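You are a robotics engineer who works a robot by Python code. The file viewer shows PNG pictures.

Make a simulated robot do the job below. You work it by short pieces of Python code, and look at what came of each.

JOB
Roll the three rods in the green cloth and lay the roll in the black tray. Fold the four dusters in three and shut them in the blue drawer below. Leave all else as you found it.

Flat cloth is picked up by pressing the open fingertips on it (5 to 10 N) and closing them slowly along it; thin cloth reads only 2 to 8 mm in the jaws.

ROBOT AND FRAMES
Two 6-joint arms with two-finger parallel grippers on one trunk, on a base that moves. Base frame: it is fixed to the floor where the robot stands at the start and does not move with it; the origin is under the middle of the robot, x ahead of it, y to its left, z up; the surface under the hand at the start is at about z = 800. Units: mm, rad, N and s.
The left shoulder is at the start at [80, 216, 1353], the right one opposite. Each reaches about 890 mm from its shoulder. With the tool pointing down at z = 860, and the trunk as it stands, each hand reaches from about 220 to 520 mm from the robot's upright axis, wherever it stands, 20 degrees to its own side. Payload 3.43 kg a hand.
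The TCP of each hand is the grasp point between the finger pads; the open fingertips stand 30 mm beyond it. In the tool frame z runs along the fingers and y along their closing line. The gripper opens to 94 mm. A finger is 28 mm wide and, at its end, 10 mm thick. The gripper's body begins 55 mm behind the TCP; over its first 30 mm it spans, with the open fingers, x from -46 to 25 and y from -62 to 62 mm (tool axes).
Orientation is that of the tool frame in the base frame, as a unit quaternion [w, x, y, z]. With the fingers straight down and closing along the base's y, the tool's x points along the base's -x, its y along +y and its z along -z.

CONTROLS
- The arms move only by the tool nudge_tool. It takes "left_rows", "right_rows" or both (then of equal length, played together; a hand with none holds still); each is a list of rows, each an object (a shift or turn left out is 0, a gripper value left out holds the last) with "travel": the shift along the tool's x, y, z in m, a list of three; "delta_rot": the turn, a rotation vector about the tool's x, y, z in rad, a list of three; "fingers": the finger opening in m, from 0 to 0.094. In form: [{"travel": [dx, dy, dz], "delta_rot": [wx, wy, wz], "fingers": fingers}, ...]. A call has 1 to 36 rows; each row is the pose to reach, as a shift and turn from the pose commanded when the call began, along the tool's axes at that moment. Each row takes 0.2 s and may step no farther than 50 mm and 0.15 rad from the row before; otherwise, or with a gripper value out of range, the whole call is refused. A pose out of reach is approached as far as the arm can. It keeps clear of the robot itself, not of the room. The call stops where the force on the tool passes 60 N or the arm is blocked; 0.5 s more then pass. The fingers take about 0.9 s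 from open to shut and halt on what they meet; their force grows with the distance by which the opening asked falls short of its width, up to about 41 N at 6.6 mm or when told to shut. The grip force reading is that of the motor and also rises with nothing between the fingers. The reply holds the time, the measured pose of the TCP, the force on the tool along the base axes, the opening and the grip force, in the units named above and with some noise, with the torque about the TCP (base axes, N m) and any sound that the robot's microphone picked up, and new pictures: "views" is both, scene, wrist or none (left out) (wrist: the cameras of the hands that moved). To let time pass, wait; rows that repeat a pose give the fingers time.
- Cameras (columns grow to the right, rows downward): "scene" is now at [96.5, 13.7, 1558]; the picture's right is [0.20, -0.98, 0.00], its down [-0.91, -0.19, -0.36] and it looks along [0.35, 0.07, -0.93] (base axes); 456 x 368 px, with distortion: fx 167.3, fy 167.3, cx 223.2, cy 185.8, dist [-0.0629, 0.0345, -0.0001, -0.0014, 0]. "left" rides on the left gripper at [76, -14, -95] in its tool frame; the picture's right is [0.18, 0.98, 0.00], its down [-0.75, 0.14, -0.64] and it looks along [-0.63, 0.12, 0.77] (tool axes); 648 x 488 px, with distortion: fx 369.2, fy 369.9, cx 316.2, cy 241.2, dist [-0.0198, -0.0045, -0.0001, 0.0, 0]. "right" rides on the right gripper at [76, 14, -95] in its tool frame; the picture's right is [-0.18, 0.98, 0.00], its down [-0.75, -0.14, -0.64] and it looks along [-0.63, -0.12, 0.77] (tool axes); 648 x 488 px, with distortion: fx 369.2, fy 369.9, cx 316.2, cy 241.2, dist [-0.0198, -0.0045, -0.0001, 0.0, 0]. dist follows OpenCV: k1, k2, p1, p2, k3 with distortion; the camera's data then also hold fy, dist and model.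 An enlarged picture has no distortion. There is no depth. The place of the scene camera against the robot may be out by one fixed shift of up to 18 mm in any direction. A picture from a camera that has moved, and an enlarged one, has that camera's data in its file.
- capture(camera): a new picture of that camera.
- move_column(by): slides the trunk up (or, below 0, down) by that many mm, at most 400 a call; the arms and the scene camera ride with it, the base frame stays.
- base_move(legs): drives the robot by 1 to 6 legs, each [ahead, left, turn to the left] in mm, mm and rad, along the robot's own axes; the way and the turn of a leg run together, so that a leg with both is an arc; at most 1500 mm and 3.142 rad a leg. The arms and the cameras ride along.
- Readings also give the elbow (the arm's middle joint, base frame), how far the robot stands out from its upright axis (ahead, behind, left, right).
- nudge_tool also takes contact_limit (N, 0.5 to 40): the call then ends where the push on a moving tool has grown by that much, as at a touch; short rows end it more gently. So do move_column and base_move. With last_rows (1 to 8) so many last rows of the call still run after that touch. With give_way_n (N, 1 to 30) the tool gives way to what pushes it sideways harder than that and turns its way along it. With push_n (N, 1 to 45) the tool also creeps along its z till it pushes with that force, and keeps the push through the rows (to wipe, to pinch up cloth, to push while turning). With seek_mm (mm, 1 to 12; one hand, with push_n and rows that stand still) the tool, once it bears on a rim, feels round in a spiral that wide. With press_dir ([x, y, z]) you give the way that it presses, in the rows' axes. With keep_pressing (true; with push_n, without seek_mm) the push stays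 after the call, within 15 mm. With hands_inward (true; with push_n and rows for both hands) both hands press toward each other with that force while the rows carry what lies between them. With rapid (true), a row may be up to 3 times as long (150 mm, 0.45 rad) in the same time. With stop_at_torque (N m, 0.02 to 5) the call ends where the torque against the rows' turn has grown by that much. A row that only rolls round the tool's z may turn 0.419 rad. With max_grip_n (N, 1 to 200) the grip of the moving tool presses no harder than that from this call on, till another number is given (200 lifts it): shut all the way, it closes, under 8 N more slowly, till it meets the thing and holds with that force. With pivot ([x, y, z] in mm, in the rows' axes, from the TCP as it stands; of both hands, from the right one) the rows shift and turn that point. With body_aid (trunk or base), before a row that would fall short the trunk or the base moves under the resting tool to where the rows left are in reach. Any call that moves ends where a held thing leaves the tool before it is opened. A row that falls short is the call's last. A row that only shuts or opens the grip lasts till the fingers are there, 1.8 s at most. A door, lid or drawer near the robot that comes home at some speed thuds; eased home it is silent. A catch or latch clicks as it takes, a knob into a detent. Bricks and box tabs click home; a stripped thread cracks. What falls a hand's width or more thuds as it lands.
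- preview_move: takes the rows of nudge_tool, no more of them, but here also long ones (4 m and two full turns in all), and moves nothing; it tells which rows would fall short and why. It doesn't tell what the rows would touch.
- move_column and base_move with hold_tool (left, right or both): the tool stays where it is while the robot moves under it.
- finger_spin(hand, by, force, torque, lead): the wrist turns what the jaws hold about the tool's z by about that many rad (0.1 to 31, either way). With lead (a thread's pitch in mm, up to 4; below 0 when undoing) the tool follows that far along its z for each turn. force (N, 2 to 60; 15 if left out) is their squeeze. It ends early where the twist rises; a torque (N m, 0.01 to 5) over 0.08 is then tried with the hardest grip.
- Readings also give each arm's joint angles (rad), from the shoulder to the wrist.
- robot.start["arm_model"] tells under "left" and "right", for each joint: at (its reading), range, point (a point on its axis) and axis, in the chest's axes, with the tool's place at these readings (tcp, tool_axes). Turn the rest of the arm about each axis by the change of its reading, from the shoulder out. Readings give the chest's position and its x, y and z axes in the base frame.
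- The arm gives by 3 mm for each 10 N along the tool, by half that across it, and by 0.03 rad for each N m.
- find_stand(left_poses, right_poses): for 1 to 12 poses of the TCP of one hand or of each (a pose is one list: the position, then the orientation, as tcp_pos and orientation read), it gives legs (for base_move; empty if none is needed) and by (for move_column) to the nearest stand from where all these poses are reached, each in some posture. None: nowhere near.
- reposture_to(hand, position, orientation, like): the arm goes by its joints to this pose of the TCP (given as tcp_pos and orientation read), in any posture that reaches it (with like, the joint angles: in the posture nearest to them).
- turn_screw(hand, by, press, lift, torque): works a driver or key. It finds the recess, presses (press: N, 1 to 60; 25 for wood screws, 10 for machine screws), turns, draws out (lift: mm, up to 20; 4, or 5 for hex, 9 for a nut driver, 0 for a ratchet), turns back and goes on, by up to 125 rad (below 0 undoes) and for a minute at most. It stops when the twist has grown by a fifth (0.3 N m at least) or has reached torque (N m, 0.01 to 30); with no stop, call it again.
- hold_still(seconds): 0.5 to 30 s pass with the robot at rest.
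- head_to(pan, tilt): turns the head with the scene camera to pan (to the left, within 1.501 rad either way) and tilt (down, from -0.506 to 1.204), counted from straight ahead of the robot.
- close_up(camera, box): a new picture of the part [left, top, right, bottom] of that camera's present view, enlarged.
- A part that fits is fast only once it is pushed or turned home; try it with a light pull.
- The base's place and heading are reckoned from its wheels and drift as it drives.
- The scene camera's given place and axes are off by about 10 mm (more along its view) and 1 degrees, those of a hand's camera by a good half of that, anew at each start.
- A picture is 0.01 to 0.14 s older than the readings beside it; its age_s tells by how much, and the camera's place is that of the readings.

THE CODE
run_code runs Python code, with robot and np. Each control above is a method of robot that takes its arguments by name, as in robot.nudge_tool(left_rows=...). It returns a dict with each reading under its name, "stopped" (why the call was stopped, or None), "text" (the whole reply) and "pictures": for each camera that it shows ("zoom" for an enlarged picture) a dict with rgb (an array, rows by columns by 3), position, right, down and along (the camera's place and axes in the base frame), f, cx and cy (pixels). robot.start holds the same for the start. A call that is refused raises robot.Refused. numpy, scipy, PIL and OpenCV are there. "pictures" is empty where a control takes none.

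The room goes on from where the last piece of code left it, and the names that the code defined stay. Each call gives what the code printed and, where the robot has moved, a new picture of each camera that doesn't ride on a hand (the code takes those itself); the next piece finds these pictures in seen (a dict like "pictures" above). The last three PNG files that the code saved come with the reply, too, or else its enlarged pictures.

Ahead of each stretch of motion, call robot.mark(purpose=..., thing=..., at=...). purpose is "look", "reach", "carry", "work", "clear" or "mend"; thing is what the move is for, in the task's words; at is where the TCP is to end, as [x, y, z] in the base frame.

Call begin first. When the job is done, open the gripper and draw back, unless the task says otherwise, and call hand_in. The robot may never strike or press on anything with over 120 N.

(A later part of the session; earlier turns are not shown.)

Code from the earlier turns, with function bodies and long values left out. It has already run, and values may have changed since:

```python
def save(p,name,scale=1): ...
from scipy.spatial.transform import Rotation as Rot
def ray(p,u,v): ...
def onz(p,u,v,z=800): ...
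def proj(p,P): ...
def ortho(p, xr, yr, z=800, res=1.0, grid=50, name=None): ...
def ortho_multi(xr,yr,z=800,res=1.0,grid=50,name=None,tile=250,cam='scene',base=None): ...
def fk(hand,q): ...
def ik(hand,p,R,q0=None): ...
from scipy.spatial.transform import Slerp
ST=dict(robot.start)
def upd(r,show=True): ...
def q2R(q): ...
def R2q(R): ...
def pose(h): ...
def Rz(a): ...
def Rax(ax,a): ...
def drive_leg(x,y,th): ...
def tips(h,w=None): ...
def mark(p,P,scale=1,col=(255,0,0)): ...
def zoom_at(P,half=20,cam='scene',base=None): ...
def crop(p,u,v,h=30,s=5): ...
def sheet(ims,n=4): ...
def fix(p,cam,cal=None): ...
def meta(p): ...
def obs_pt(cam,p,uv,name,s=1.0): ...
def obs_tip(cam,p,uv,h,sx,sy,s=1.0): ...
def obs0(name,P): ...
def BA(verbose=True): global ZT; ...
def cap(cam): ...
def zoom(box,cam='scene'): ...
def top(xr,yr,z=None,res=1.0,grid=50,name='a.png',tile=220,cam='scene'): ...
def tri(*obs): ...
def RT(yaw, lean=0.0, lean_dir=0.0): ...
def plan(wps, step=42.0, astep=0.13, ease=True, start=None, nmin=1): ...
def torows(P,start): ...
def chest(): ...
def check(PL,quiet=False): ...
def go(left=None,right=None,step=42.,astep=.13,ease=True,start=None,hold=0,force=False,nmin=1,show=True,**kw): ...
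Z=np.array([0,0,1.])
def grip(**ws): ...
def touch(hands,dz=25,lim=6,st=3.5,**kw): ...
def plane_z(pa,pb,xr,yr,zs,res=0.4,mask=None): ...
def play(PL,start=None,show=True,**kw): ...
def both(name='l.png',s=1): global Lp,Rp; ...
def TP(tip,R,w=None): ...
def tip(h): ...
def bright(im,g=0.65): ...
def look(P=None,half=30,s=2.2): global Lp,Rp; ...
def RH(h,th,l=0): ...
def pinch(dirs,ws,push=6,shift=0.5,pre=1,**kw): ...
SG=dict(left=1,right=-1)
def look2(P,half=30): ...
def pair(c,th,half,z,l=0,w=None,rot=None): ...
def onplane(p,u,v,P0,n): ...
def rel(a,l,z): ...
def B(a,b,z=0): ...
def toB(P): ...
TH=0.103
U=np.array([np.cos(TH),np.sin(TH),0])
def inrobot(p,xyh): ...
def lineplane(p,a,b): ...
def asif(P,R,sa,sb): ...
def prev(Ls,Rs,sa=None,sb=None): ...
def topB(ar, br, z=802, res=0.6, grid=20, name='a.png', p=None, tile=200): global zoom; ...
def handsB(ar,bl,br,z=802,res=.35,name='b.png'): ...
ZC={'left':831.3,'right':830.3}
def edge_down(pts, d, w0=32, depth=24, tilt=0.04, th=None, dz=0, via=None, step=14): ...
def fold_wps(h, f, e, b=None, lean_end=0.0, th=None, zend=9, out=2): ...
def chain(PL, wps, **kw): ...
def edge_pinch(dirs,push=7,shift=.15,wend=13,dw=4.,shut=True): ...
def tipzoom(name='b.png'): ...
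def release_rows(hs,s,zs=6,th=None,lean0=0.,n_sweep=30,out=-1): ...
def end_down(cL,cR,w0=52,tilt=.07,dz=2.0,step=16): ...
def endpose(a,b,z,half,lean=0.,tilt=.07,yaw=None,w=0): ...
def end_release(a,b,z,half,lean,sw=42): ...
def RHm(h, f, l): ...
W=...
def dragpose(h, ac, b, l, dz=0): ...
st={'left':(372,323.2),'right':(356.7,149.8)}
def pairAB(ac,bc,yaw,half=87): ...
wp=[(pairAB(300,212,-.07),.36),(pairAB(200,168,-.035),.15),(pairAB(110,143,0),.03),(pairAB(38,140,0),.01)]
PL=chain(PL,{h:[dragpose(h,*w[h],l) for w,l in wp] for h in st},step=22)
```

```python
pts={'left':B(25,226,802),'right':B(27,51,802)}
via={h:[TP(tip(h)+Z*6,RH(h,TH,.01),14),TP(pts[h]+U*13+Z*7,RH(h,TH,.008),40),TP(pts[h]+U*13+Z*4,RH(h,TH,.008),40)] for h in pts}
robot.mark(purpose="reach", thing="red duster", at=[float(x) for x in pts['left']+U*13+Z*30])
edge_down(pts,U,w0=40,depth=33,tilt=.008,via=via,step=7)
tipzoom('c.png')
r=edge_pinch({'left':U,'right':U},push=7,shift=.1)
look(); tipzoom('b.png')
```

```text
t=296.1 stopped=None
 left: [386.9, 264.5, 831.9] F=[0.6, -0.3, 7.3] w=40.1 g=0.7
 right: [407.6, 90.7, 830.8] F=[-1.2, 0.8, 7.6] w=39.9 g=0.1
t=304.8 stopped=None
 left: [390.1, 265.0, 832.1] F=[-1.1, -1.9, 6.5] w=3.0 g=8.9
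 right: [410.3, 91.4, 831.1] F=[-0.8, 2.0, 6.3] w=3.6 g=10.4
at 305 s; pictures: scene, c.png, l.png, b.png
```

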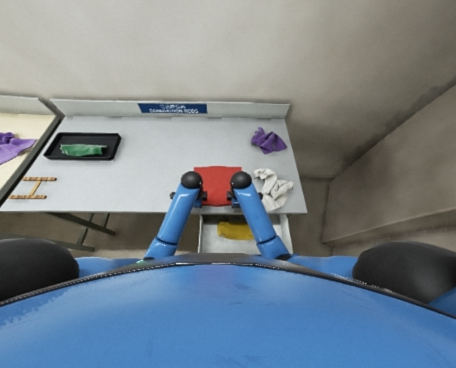

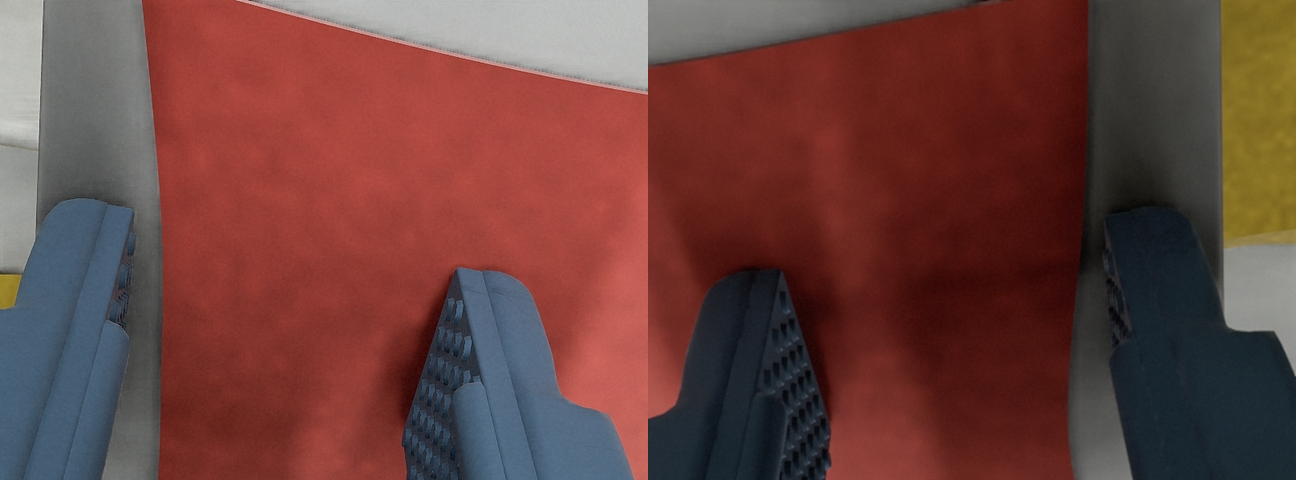

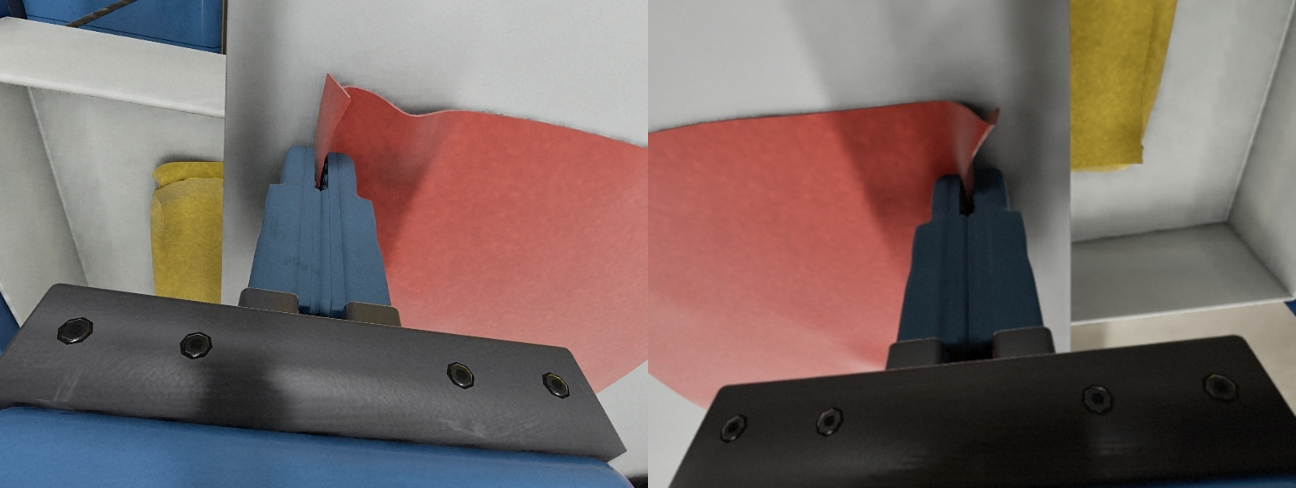

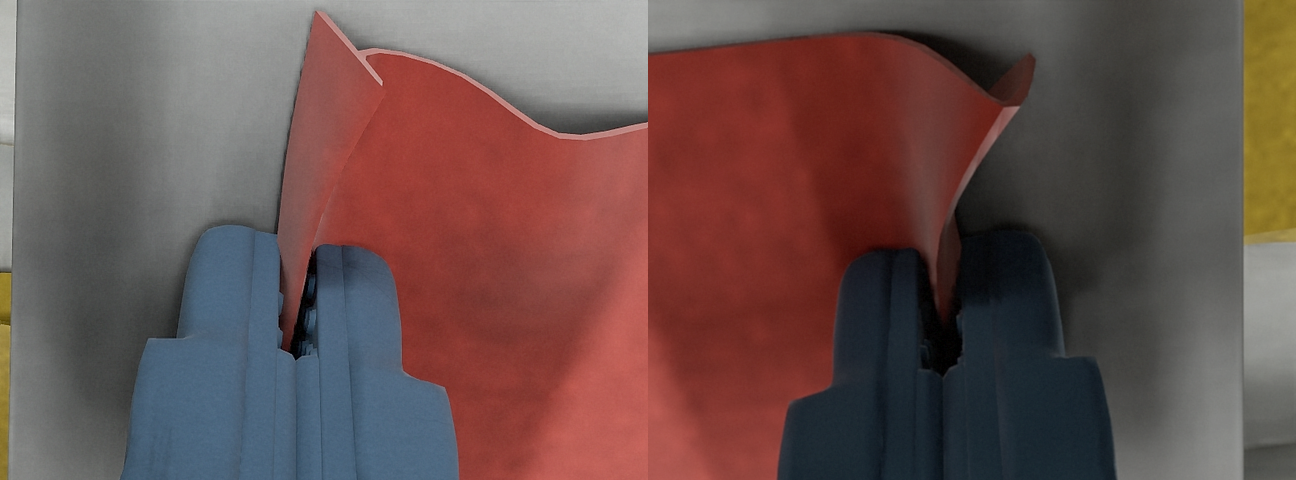

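```python
a=topB((0,320),(-30,310),z=802,res=.45,grid=20,name='a.png')
print(toB(tip('left')),toB(tip('right')))
```

```text
[ 40.3 226.2 802.1] [ 42.5  51.2 801.1]
at 305 s; pictures: a.png
```

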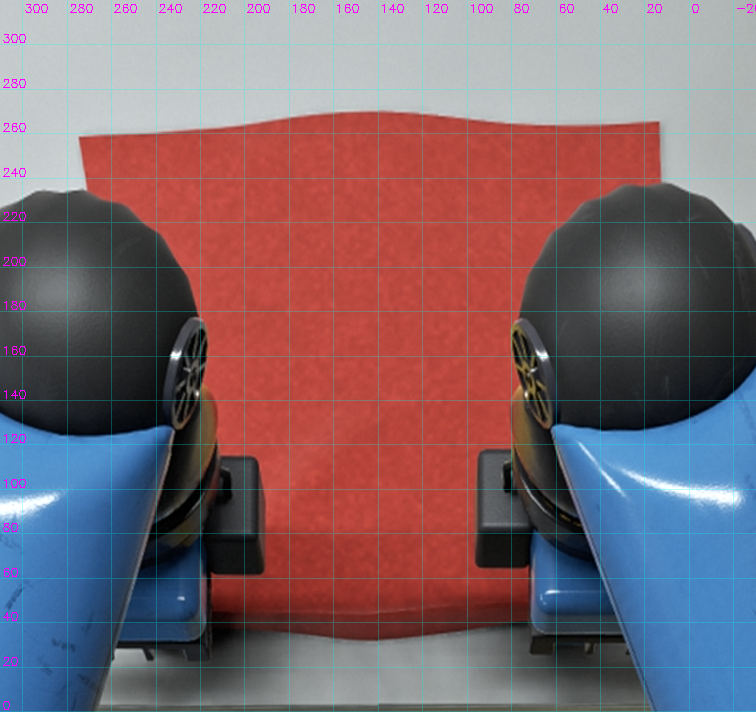

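```python
W={'left':fold_wps('left',86,134,zend=9,out=2),'right':fold_wps('right',89,137,zend=9,out=2)}
robot.mark(purpose="work", thing="red duster", at=[float(x) for x in W['left'][-1][0]])
go(**W,step=16)
look(); a=topB((0,320),(-30,310),z=802,res=.45,grid=20,name='a.png'); handsB((50,200),(180,300),(-20,100),res=.25)
print(toB(tip('left')),toB(tip('right')))
```

```text
t=307.3 stopped=None
 left: [483.9, 276.6, 838.4] F=[0.6, -4.9, 0.8] w=2.9 g=8.7
 right: [505.0, 99.9, 837.9] F=[-1.9, 4.7, -1.0] w=2.9 g=7.3
[134.5 227.8 808.4] [137.4  50.3 807.9]
at 307 s; pictures: scene, l.png, a.png, b.png
```

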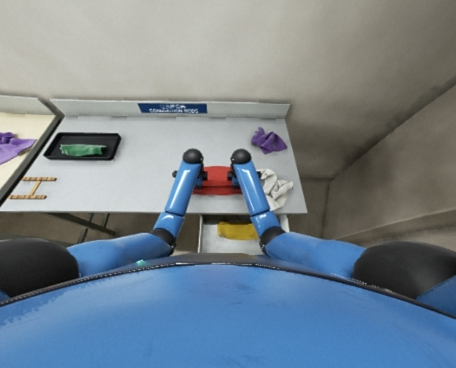

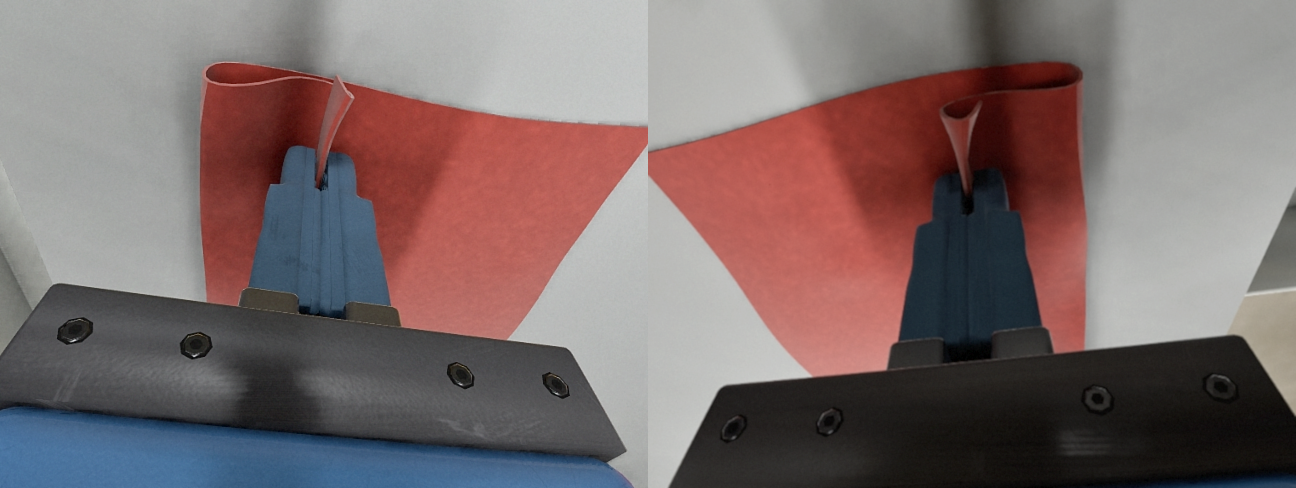

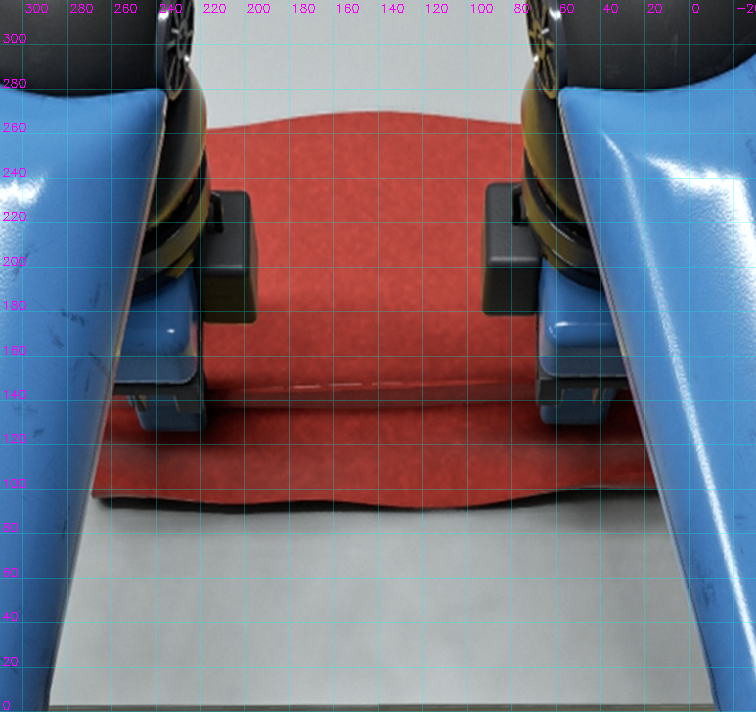

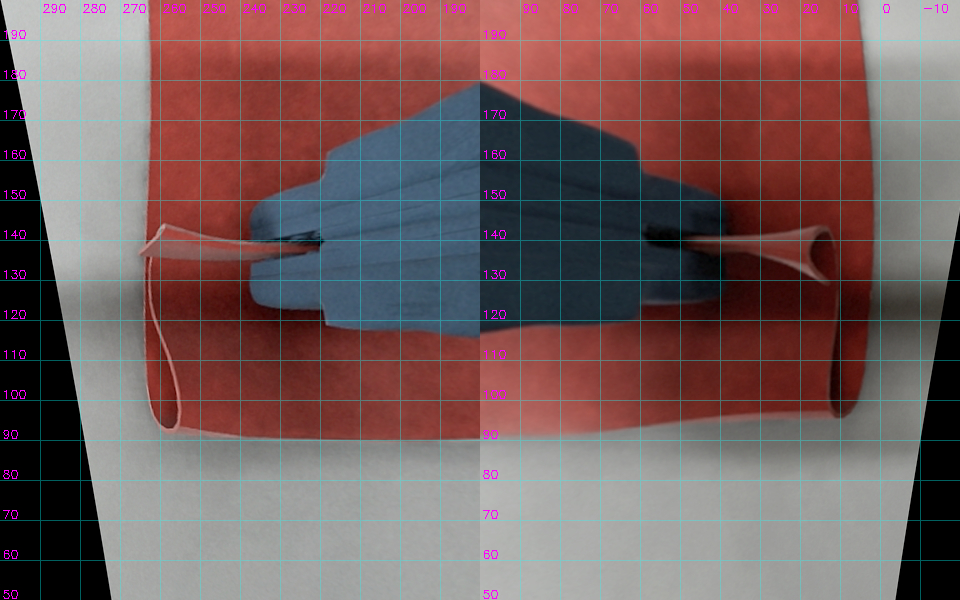

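```python
PL=release_rows(['left','right'],+1,zs=6.5,n_sweep=32)
robot.mark(purpose="clear", thing="red duster", at=[float(x) for x in PL['left'][-1][0]])
print(check(PL)); play(PL)
look(); a=topB((40,320),(-30,310),z=802,res=.45,grid=20,name='a.png'); handsB((80,290),(170,300),(-20,110),res=.28)
print(toB(tip('left')),toB(tip('right')))
```

```text
True
t=309.5 stopped=None
 left: [539.6, 282.1, 853.6] F=[-0.7, -0.1, -0.3] w=38.9 g=0.2
 right: [560.2, 105.6, 853.8] F=[-1.9, 0.9, -1.2] w=38.9 g=0.1
[190.4 227.7 823.6] [192.7  49.8 823.8]
at 310 s; pictures: scene, l.png, a.png, b.png
```

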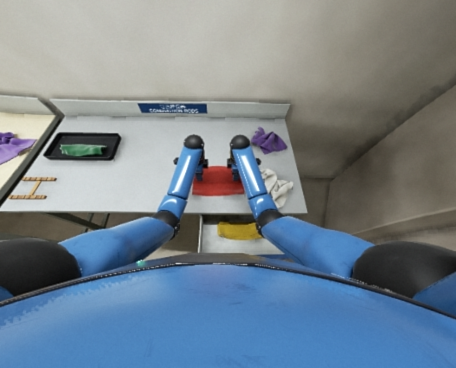

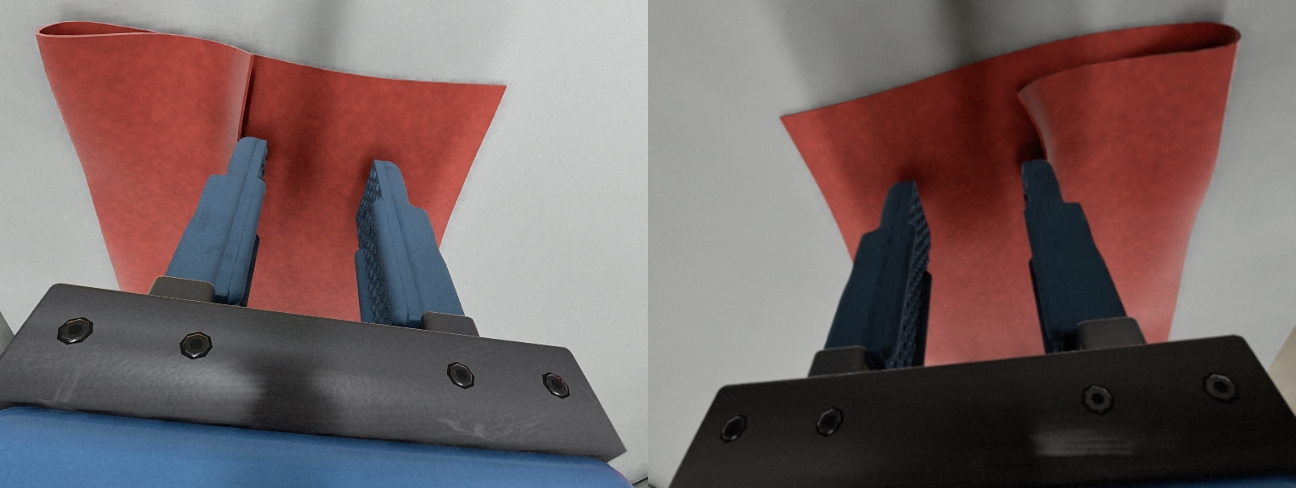

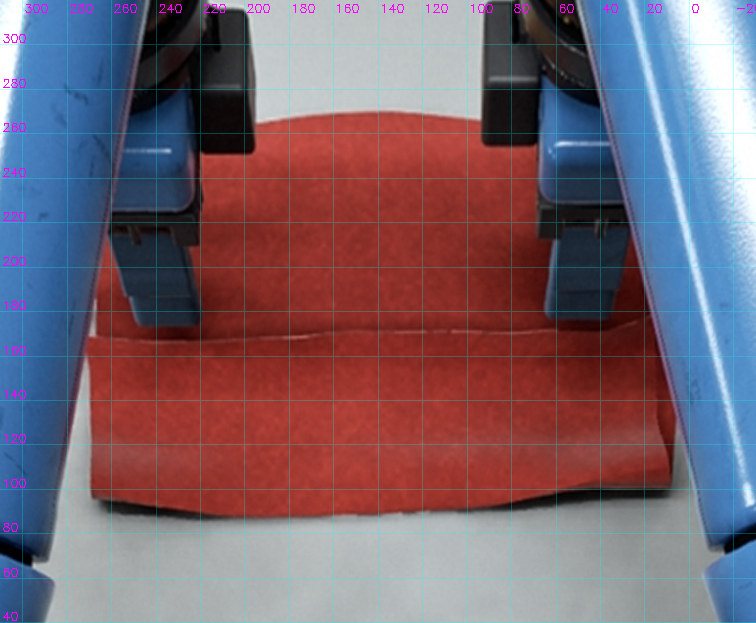

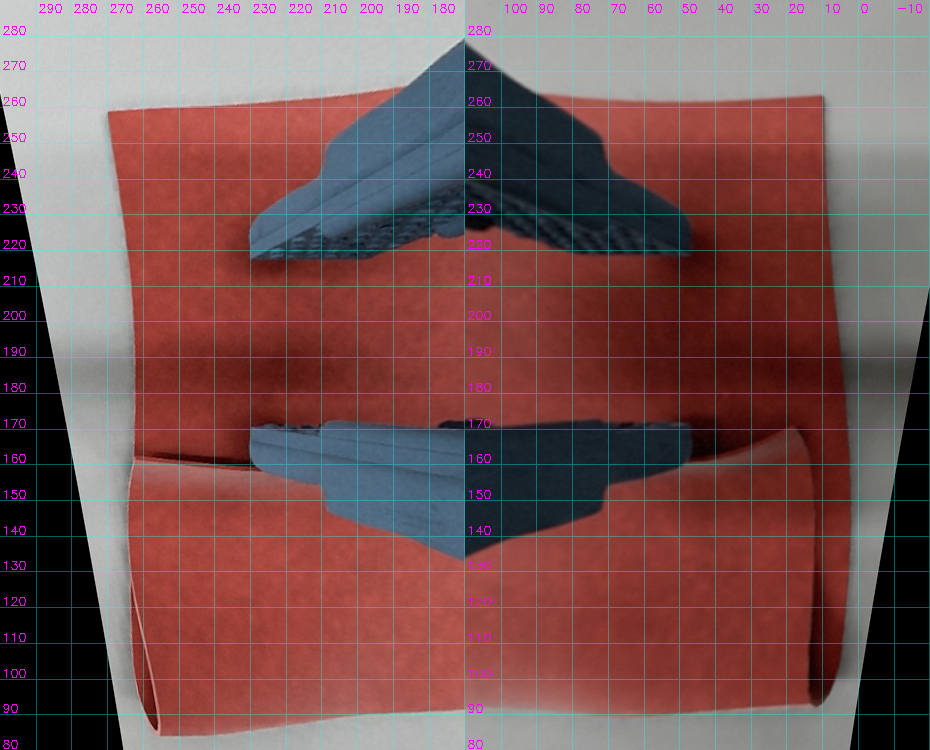

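```python
a=zoom([150,10,320,140],'left'); b=zoom([290,30,460,160],'right')
save(bright(np.hstack([a['rgb'][:480],b['rgb'][:480]]),.7),'b.png')
z=zoom([185,165,250,200]); save(bright(z['rgb'],.8),'a.png',2)
```

```text
at 310 s; pictures: b.png, a.png
```

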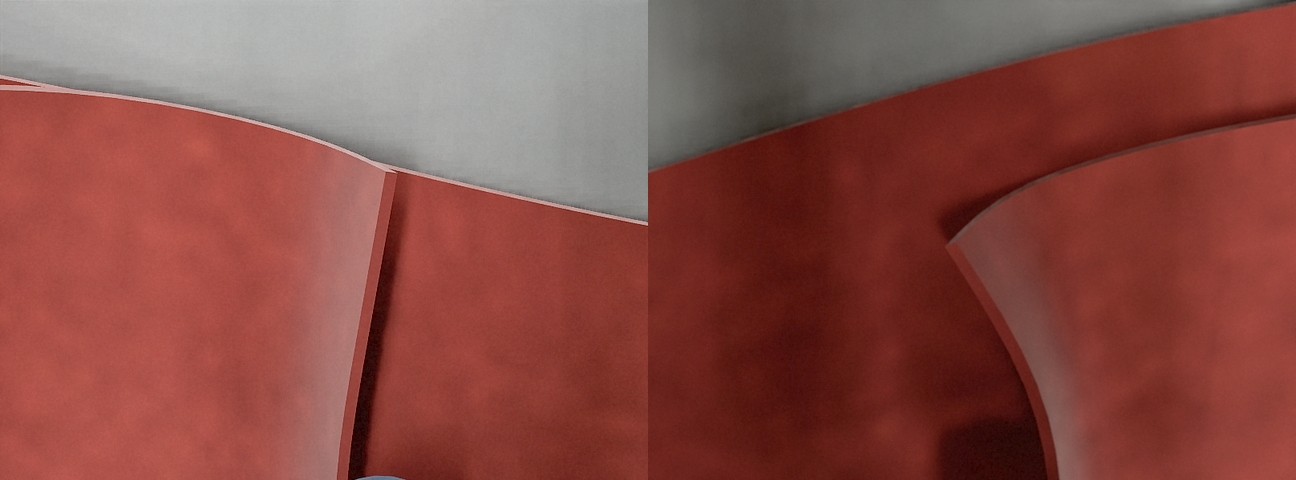

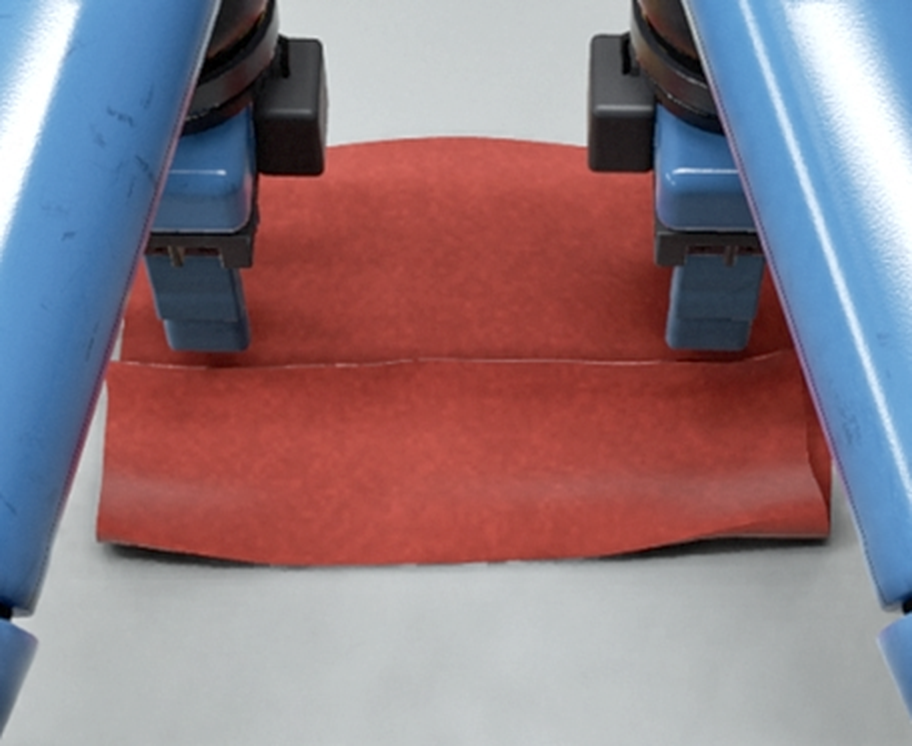

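```python
pts={'left':B(261,229,802),'right':B(262,51,802)}
via={h:[TP(pts[h]-U*15+Z*12,RH(h,TH,-.004),40),TP(pts[h]-U*13+Z*5,RH(h,TH,-.008),40)] for h in pts}
robot.mark(purpose="reach", thing="red duster", at=[float(x) for x in pts['left']-U*13+Z*30])
edge_down(pts,-U,w0=40,depth=33,tilt=.008,via=via,step=14)
tipzoom('c.png')
r=edge_pinch({'left':-U,'right':-U},push=7,shift=.1)
look(); tipzoom('b.png')
```

```text
t=311.3 stopped=None
 left: [596.3, 289.1, 832.2] F=[-0.1, -0.3, 0.4] w=38.9 g=0.1
 right: [616.1, 111.9, 831.0] F=[-1.3, 1.6, -0.4] w=38.9 g=0.1
t=320.0 stopped=None
 left: [593.0, 288.0, 832.1] F=[-1.2, -0.5, 6.7] w=2.4 g=40.5
 right: [612.8, 112.4, 830.9] F=[-2.8, 0.8, 7.0] w=2.6 g=16.6
at 320 s; pictures: scene, c.png, l.png, b.png
```

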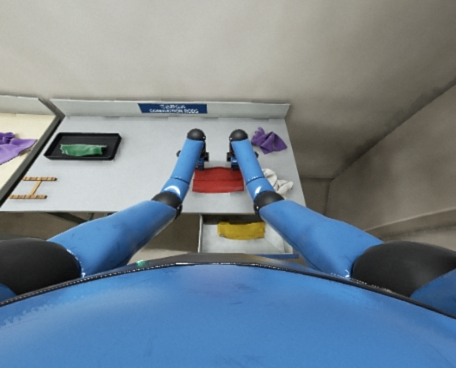

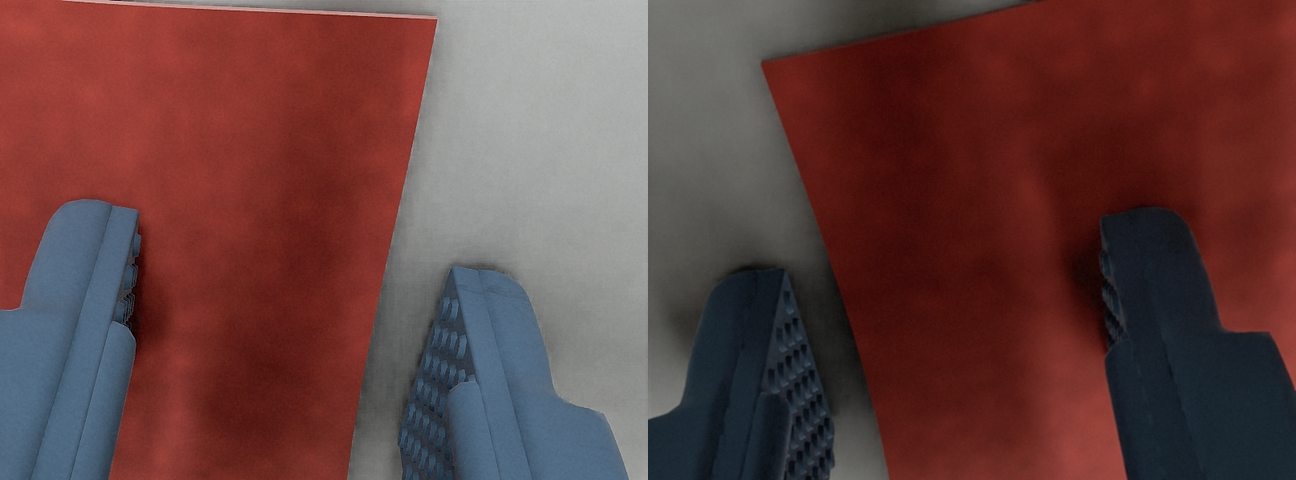

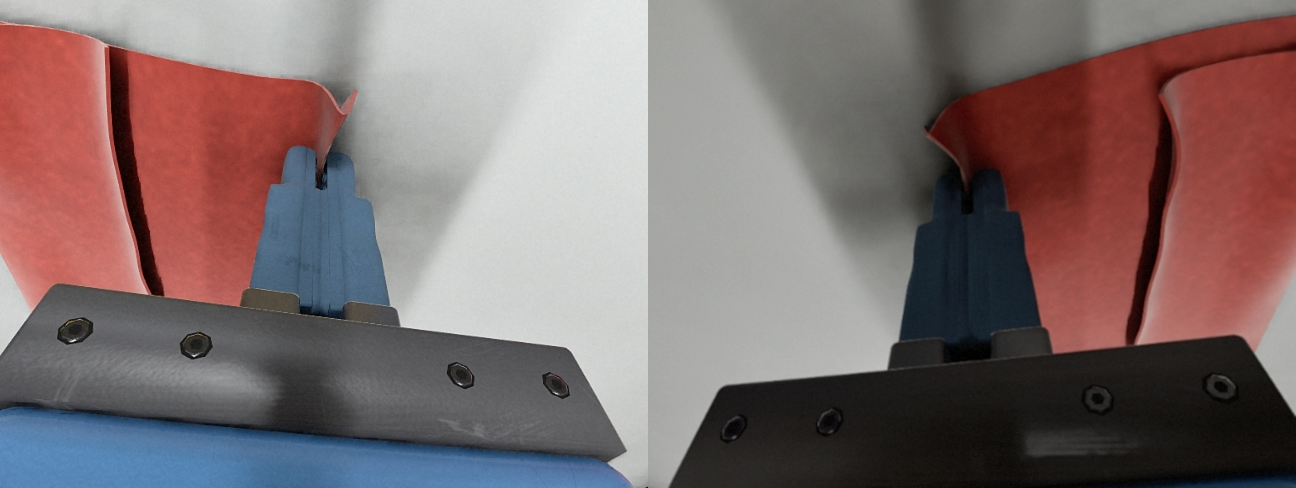

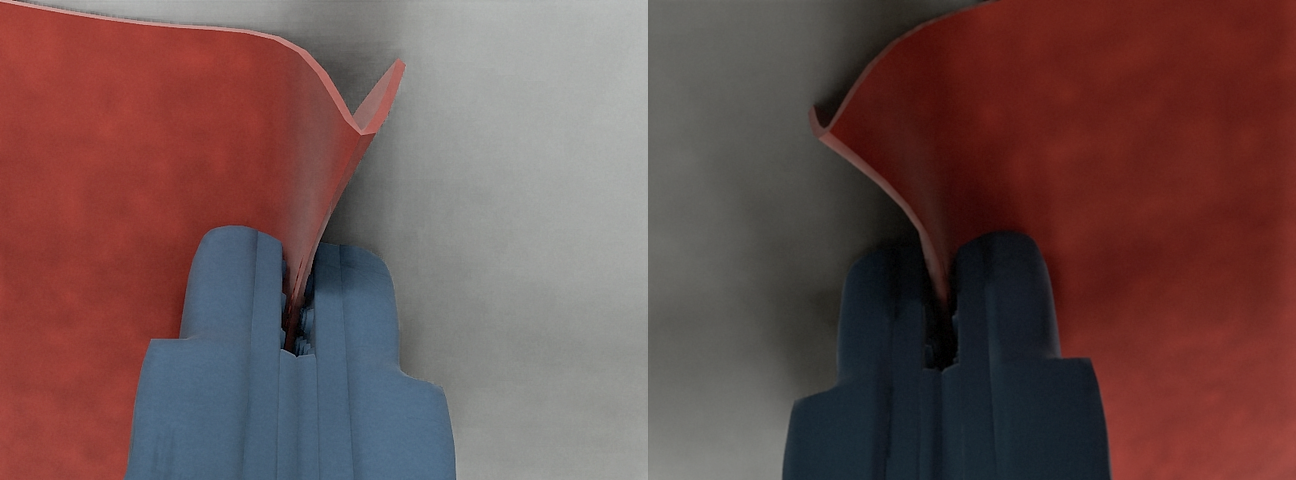

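```python
a=topB((60,300),(-30,310),z=804,res=.45,grid=20,name='a.png'); handsB((80,290),(170,300),(-20,110),res=.28)
print(toB(tip('left')),toB(tip('right')))
```

```text
[244.1 228.3 802.1] [245.9  51.3 800.9]
at 320 s; pictures: a.png, b.png
```

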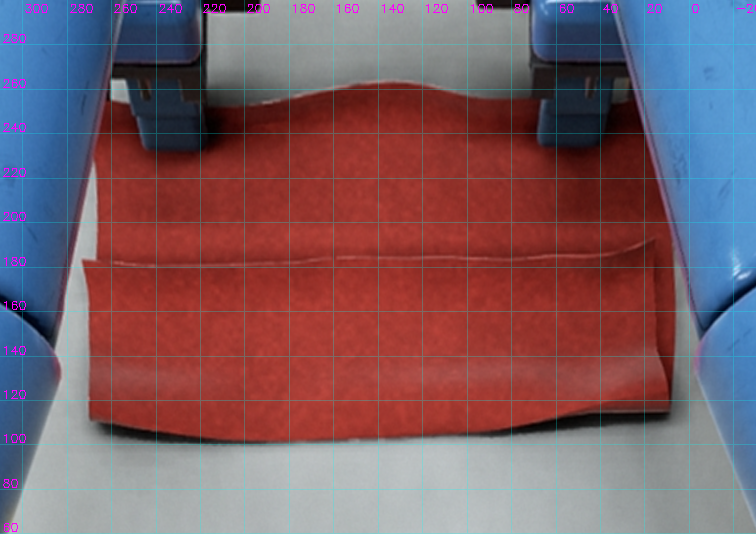

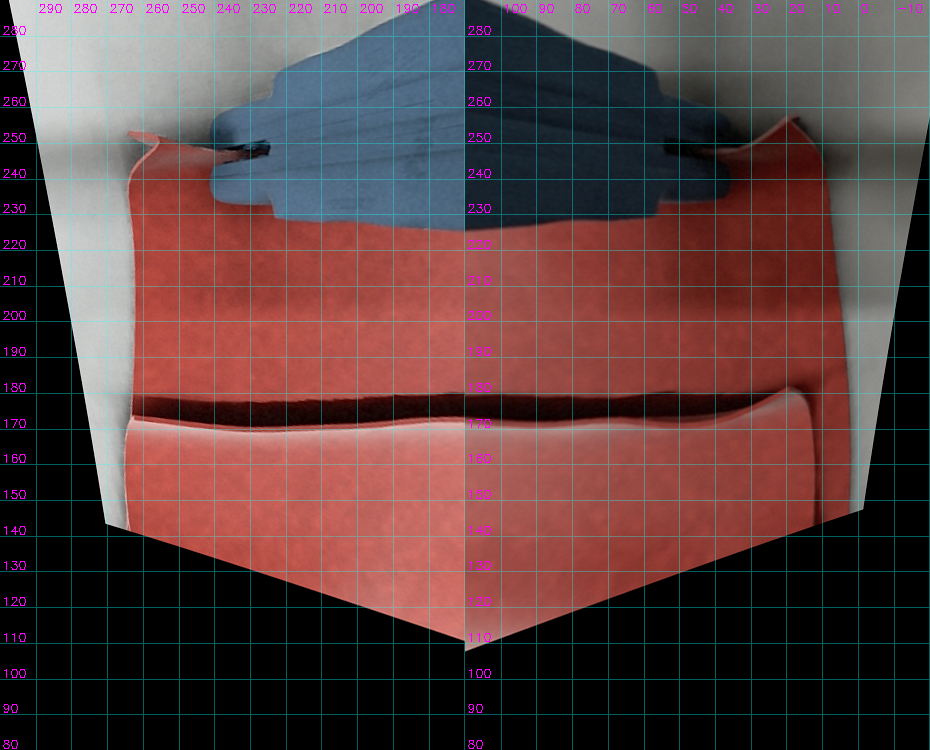

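```python
W={'left':fold_wps('left',190,136,zend=14,out=1.5,lean_end=.45),'right':fold_wps('right',192,138,zend=14,out=1.5,lean_end=.45)}
robot.mark(purpose="work", thing="red duster", at=[float(x) for x in W['left'][-1][0]])
go(**W,step=16)
look(); a=topB((60,300),(-30,310),z=806,res=.45,grid=20,name='a.png'); handsB((80,230),(170,300),(-20,110),z=806,res=.25)
print(toB(tip('left')),toB(tip('right')))
```

```text
t=322.9 stopped=None
 left: [472.5, 278.0, 839.4] F=[-1.3, -2.7, 0.5] w=2.5 g=40.9
 right: [493.6, 98.9, 839.9] F=[-0.4, 2.5, -1.5] w=2.6 g=17.2
[136.3 230.4 812.3] [138.7  50.4 812.8]
at 323 s; pictures: scene, l.png, a.png, b.png
```

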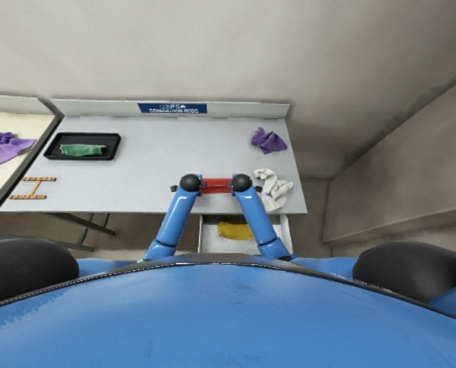

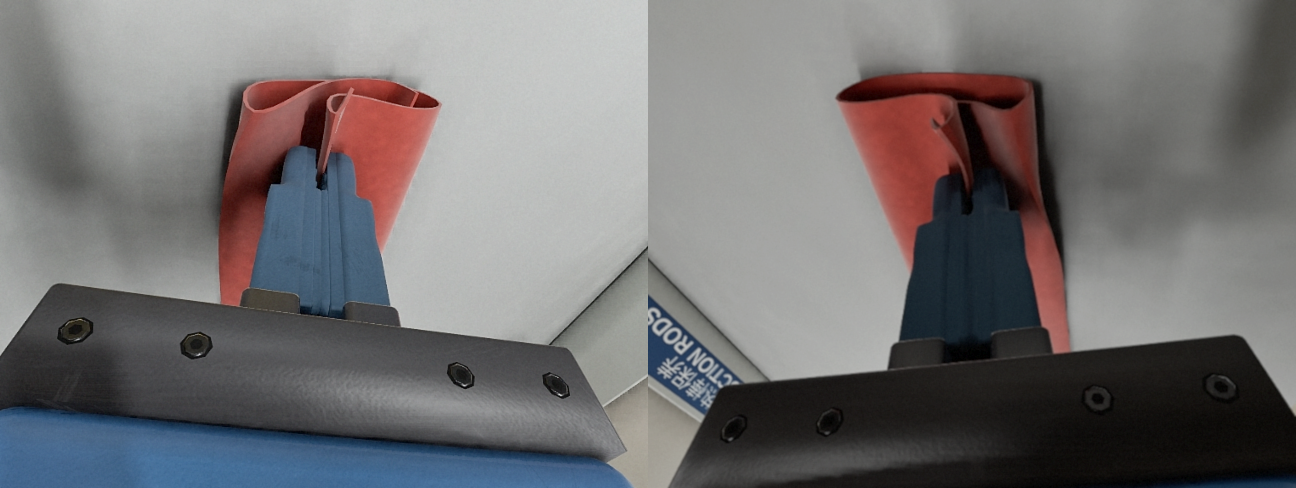

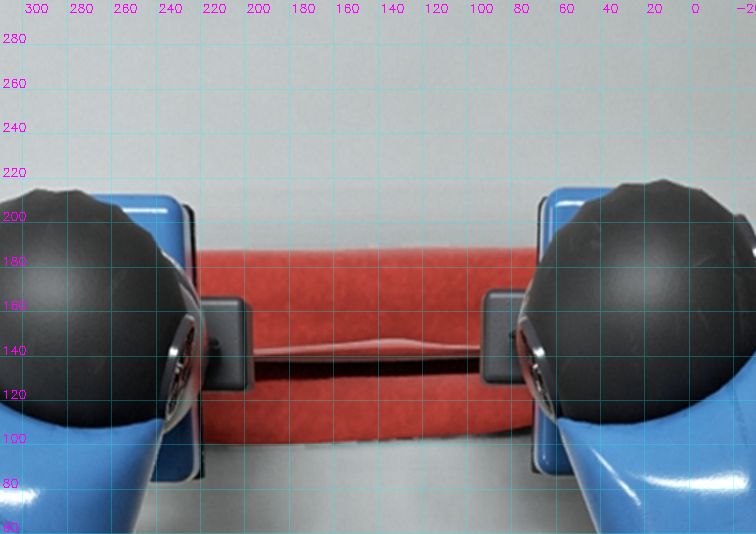

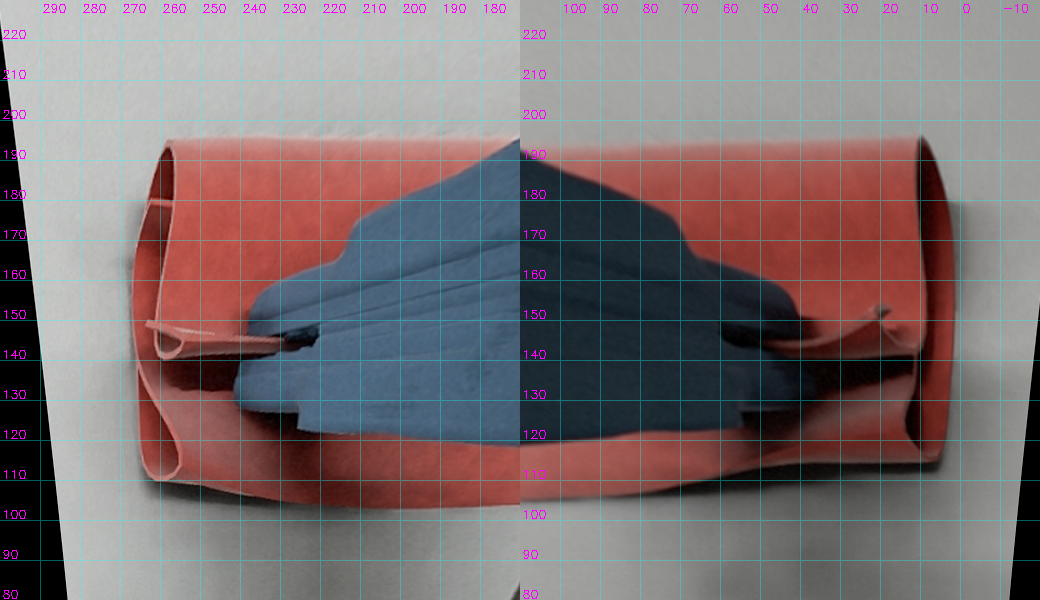

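```python
PL=release_rows(['left','right'],-1,zs=12.5,lean0=.45,n_sweep=28)
robot.mark(purpose="clear", thing="red duster", at=[float(x) for x in PL['left'][-1][0]])
print(check(PL)); play(PL)
look(); a=topB((60,240),(-30,310),z=806,res=.45,grid=20,name='a.png'); handsB((70,210),(170,300),(-20,110),z=806,res=.25)
print(toB(tip('left')),toB(tip('right')))
```

```text
True
t=325.5 stopped=None
 left: [434.1, 272.8, 859.4] F=[0.1, -0.9, -0.7] w=36.5 g=0.0
 right: [454.5, 95.1, 859.5] F=[-1.3, 0.5, -1.7] w=38.6 g=0.1
[ 84.8 229.4 829.4] [ 86.6  50.4 829.5]
at 326 s; pictures: scene, l.png, a.png, b.png
```

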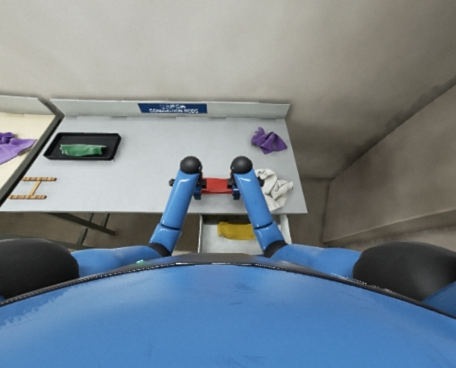

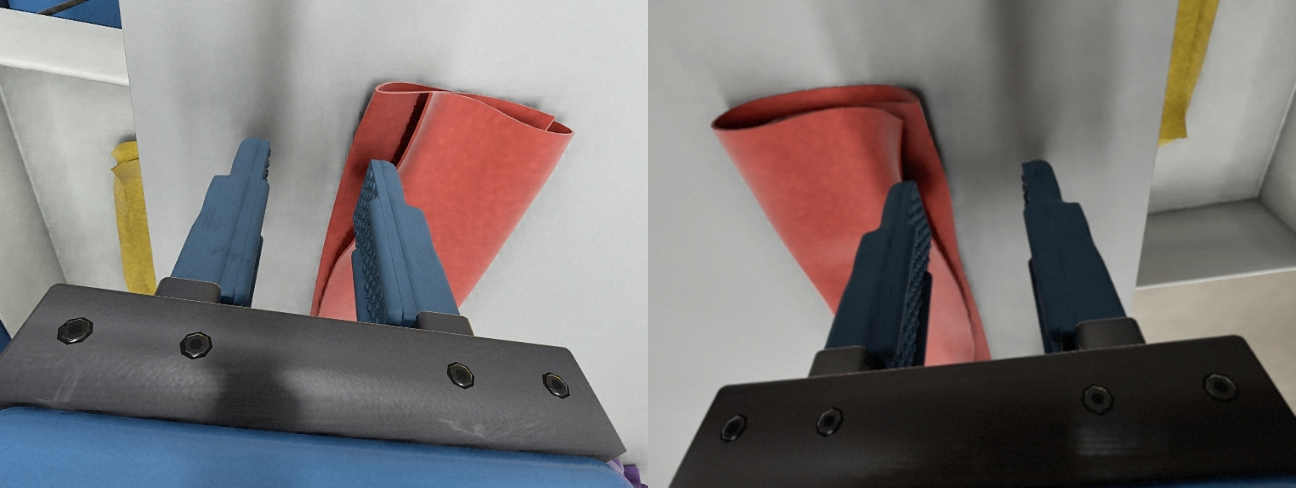

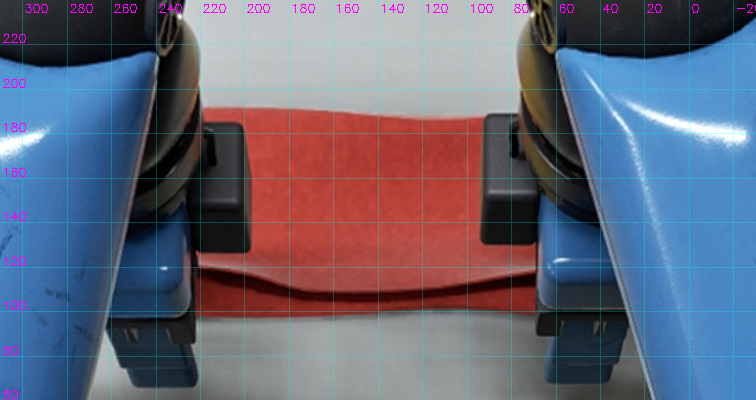

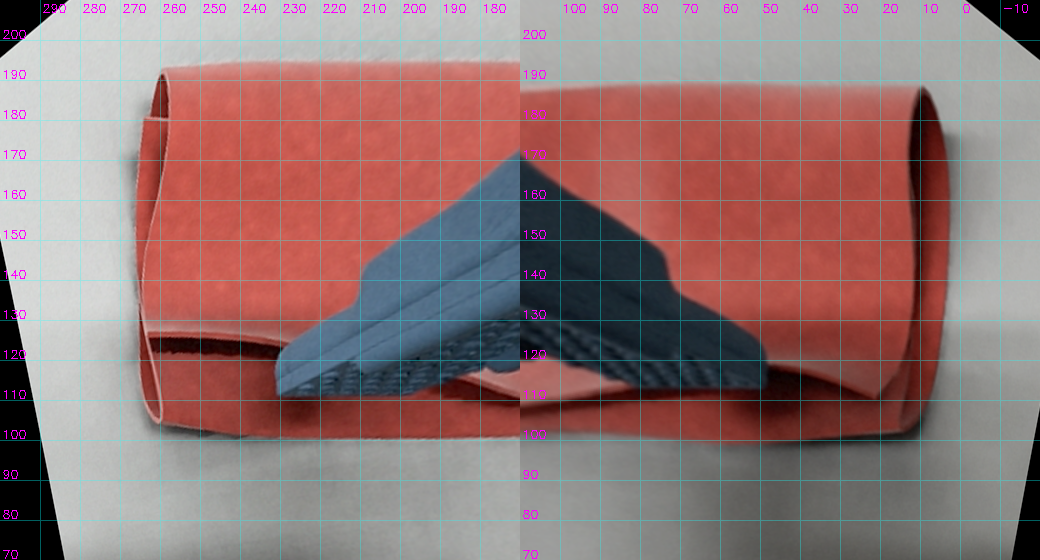

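```python
def end_go(cL,cR,w0=52,tilt=.07,dz=2.0):
    d=(cL-cR)*[1,1,0]; d/=np.linalg.norm(d); th=np.arctan2(d[1],d[0])-np.pi/2
    W={}
    for h,c,s in(('left',cL,1),('right',cR,-1)):
        R=RT(th,tilt,th-s*np.pi/2); t=c*[1,1,0]+Z*(ZC[h]-30+dz)
        Rm=Slerp([0,1],Rot.from_matrix([pose(h)[1],R]))(.92).as_matrix()
        W[h]=[TP(tip(h)*[1,1,0]*.08+t*[1,1,0]*.92+Z*830,Rm,w0),TP(t+Z*14,R,w0)]
    go(**W,step=25,astep=.14,show=False)
    W={h:[TP(c*[1,1,0]+Z*(ZC[h]-30+dz),RT(th,tilt,th-s*np.pi/2),w0)] for h,c,s in(('left',cL,1),('right',cR,-1))}
    return d,th,W
robot.mark(purpose="reach", thing="red duster", at=[float(x) for x in B(150,248,834)])
dS,thS,W=end_go(B(150,248,802),B(148,23,802))
look(); handsB((80,210),(190,310),(-40,80),z=804,res=.25)
print(toB(tip('left')),toB(tip('right')))
```

```text
[150.  247.7 817.4] [148.2  23.3 816.2]
at 329 s; pictures: scene, l.png, b.png
```

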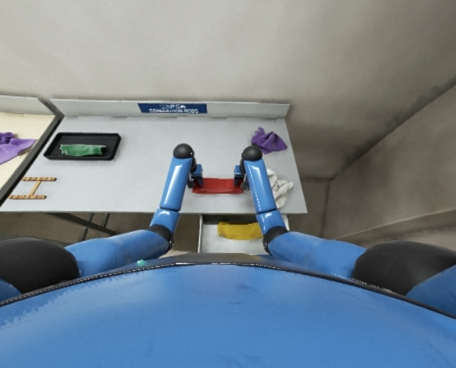

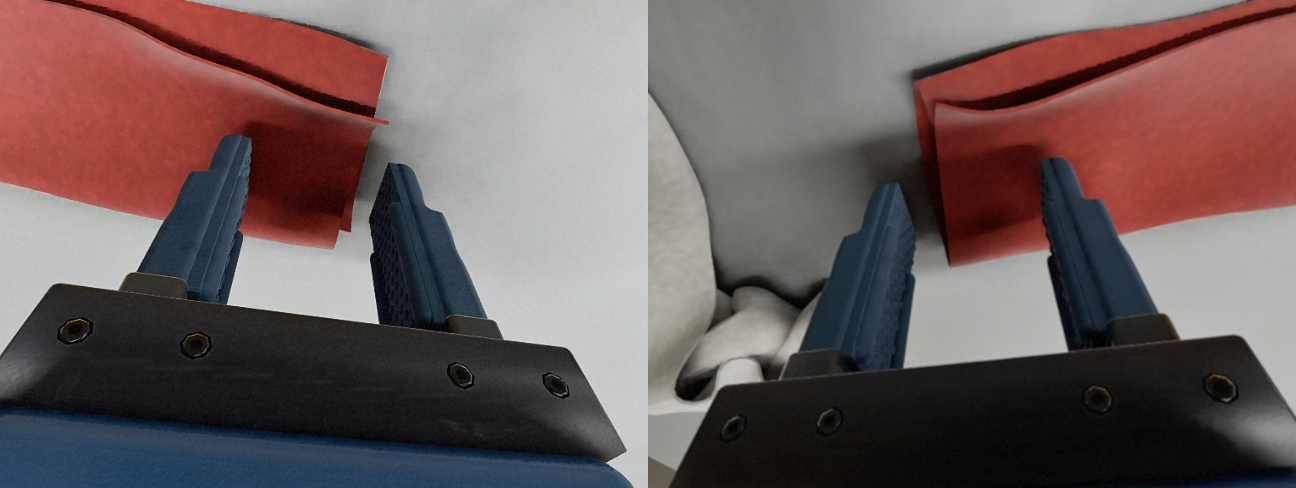

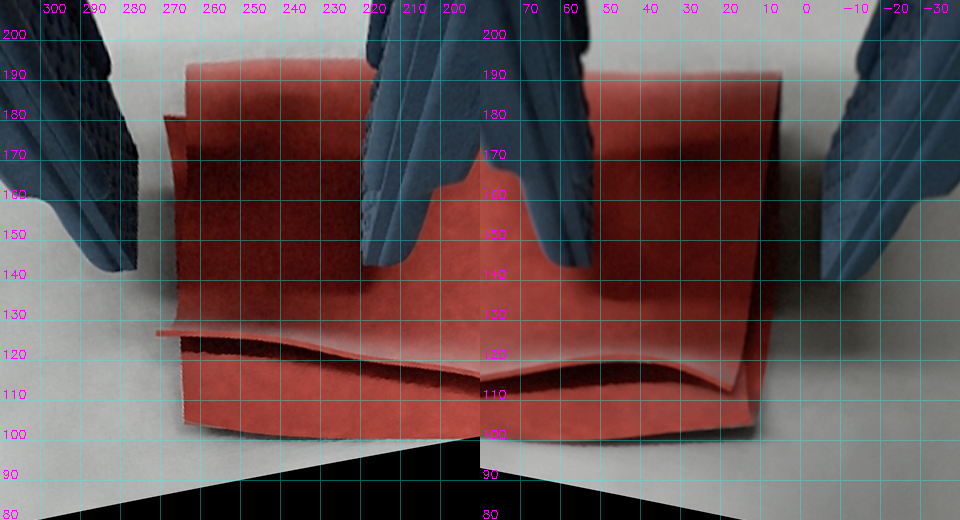

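```python
go(**W,step=8)
edge_pinch({'left':-dS,'right':dS},push=7,shift=.5,wend=14,shut=False)
upd(robot.capture(camera='left')) if False else None
look(); tipzoom('b.png')
print(toB(tip('left')),toB(tip('right')),ST['left_grip_width'],ST['right_grip_width'])
```

```text
t=329.6 stopped=None
 left: [496.7, 300.1, 833.3] F=[0.0, -0.7, 0.7] w=50.5 g=0.0
 right: [517.7, 72.0, 832.3] F=[-0.2, 1.2, -1.2] w=51.6 g=0.0
[149.7 228.5 803. ] [147.9  41.6 802. ] 14.2 14.1
at 333 s; pictures: scene, l.png, b.png
```

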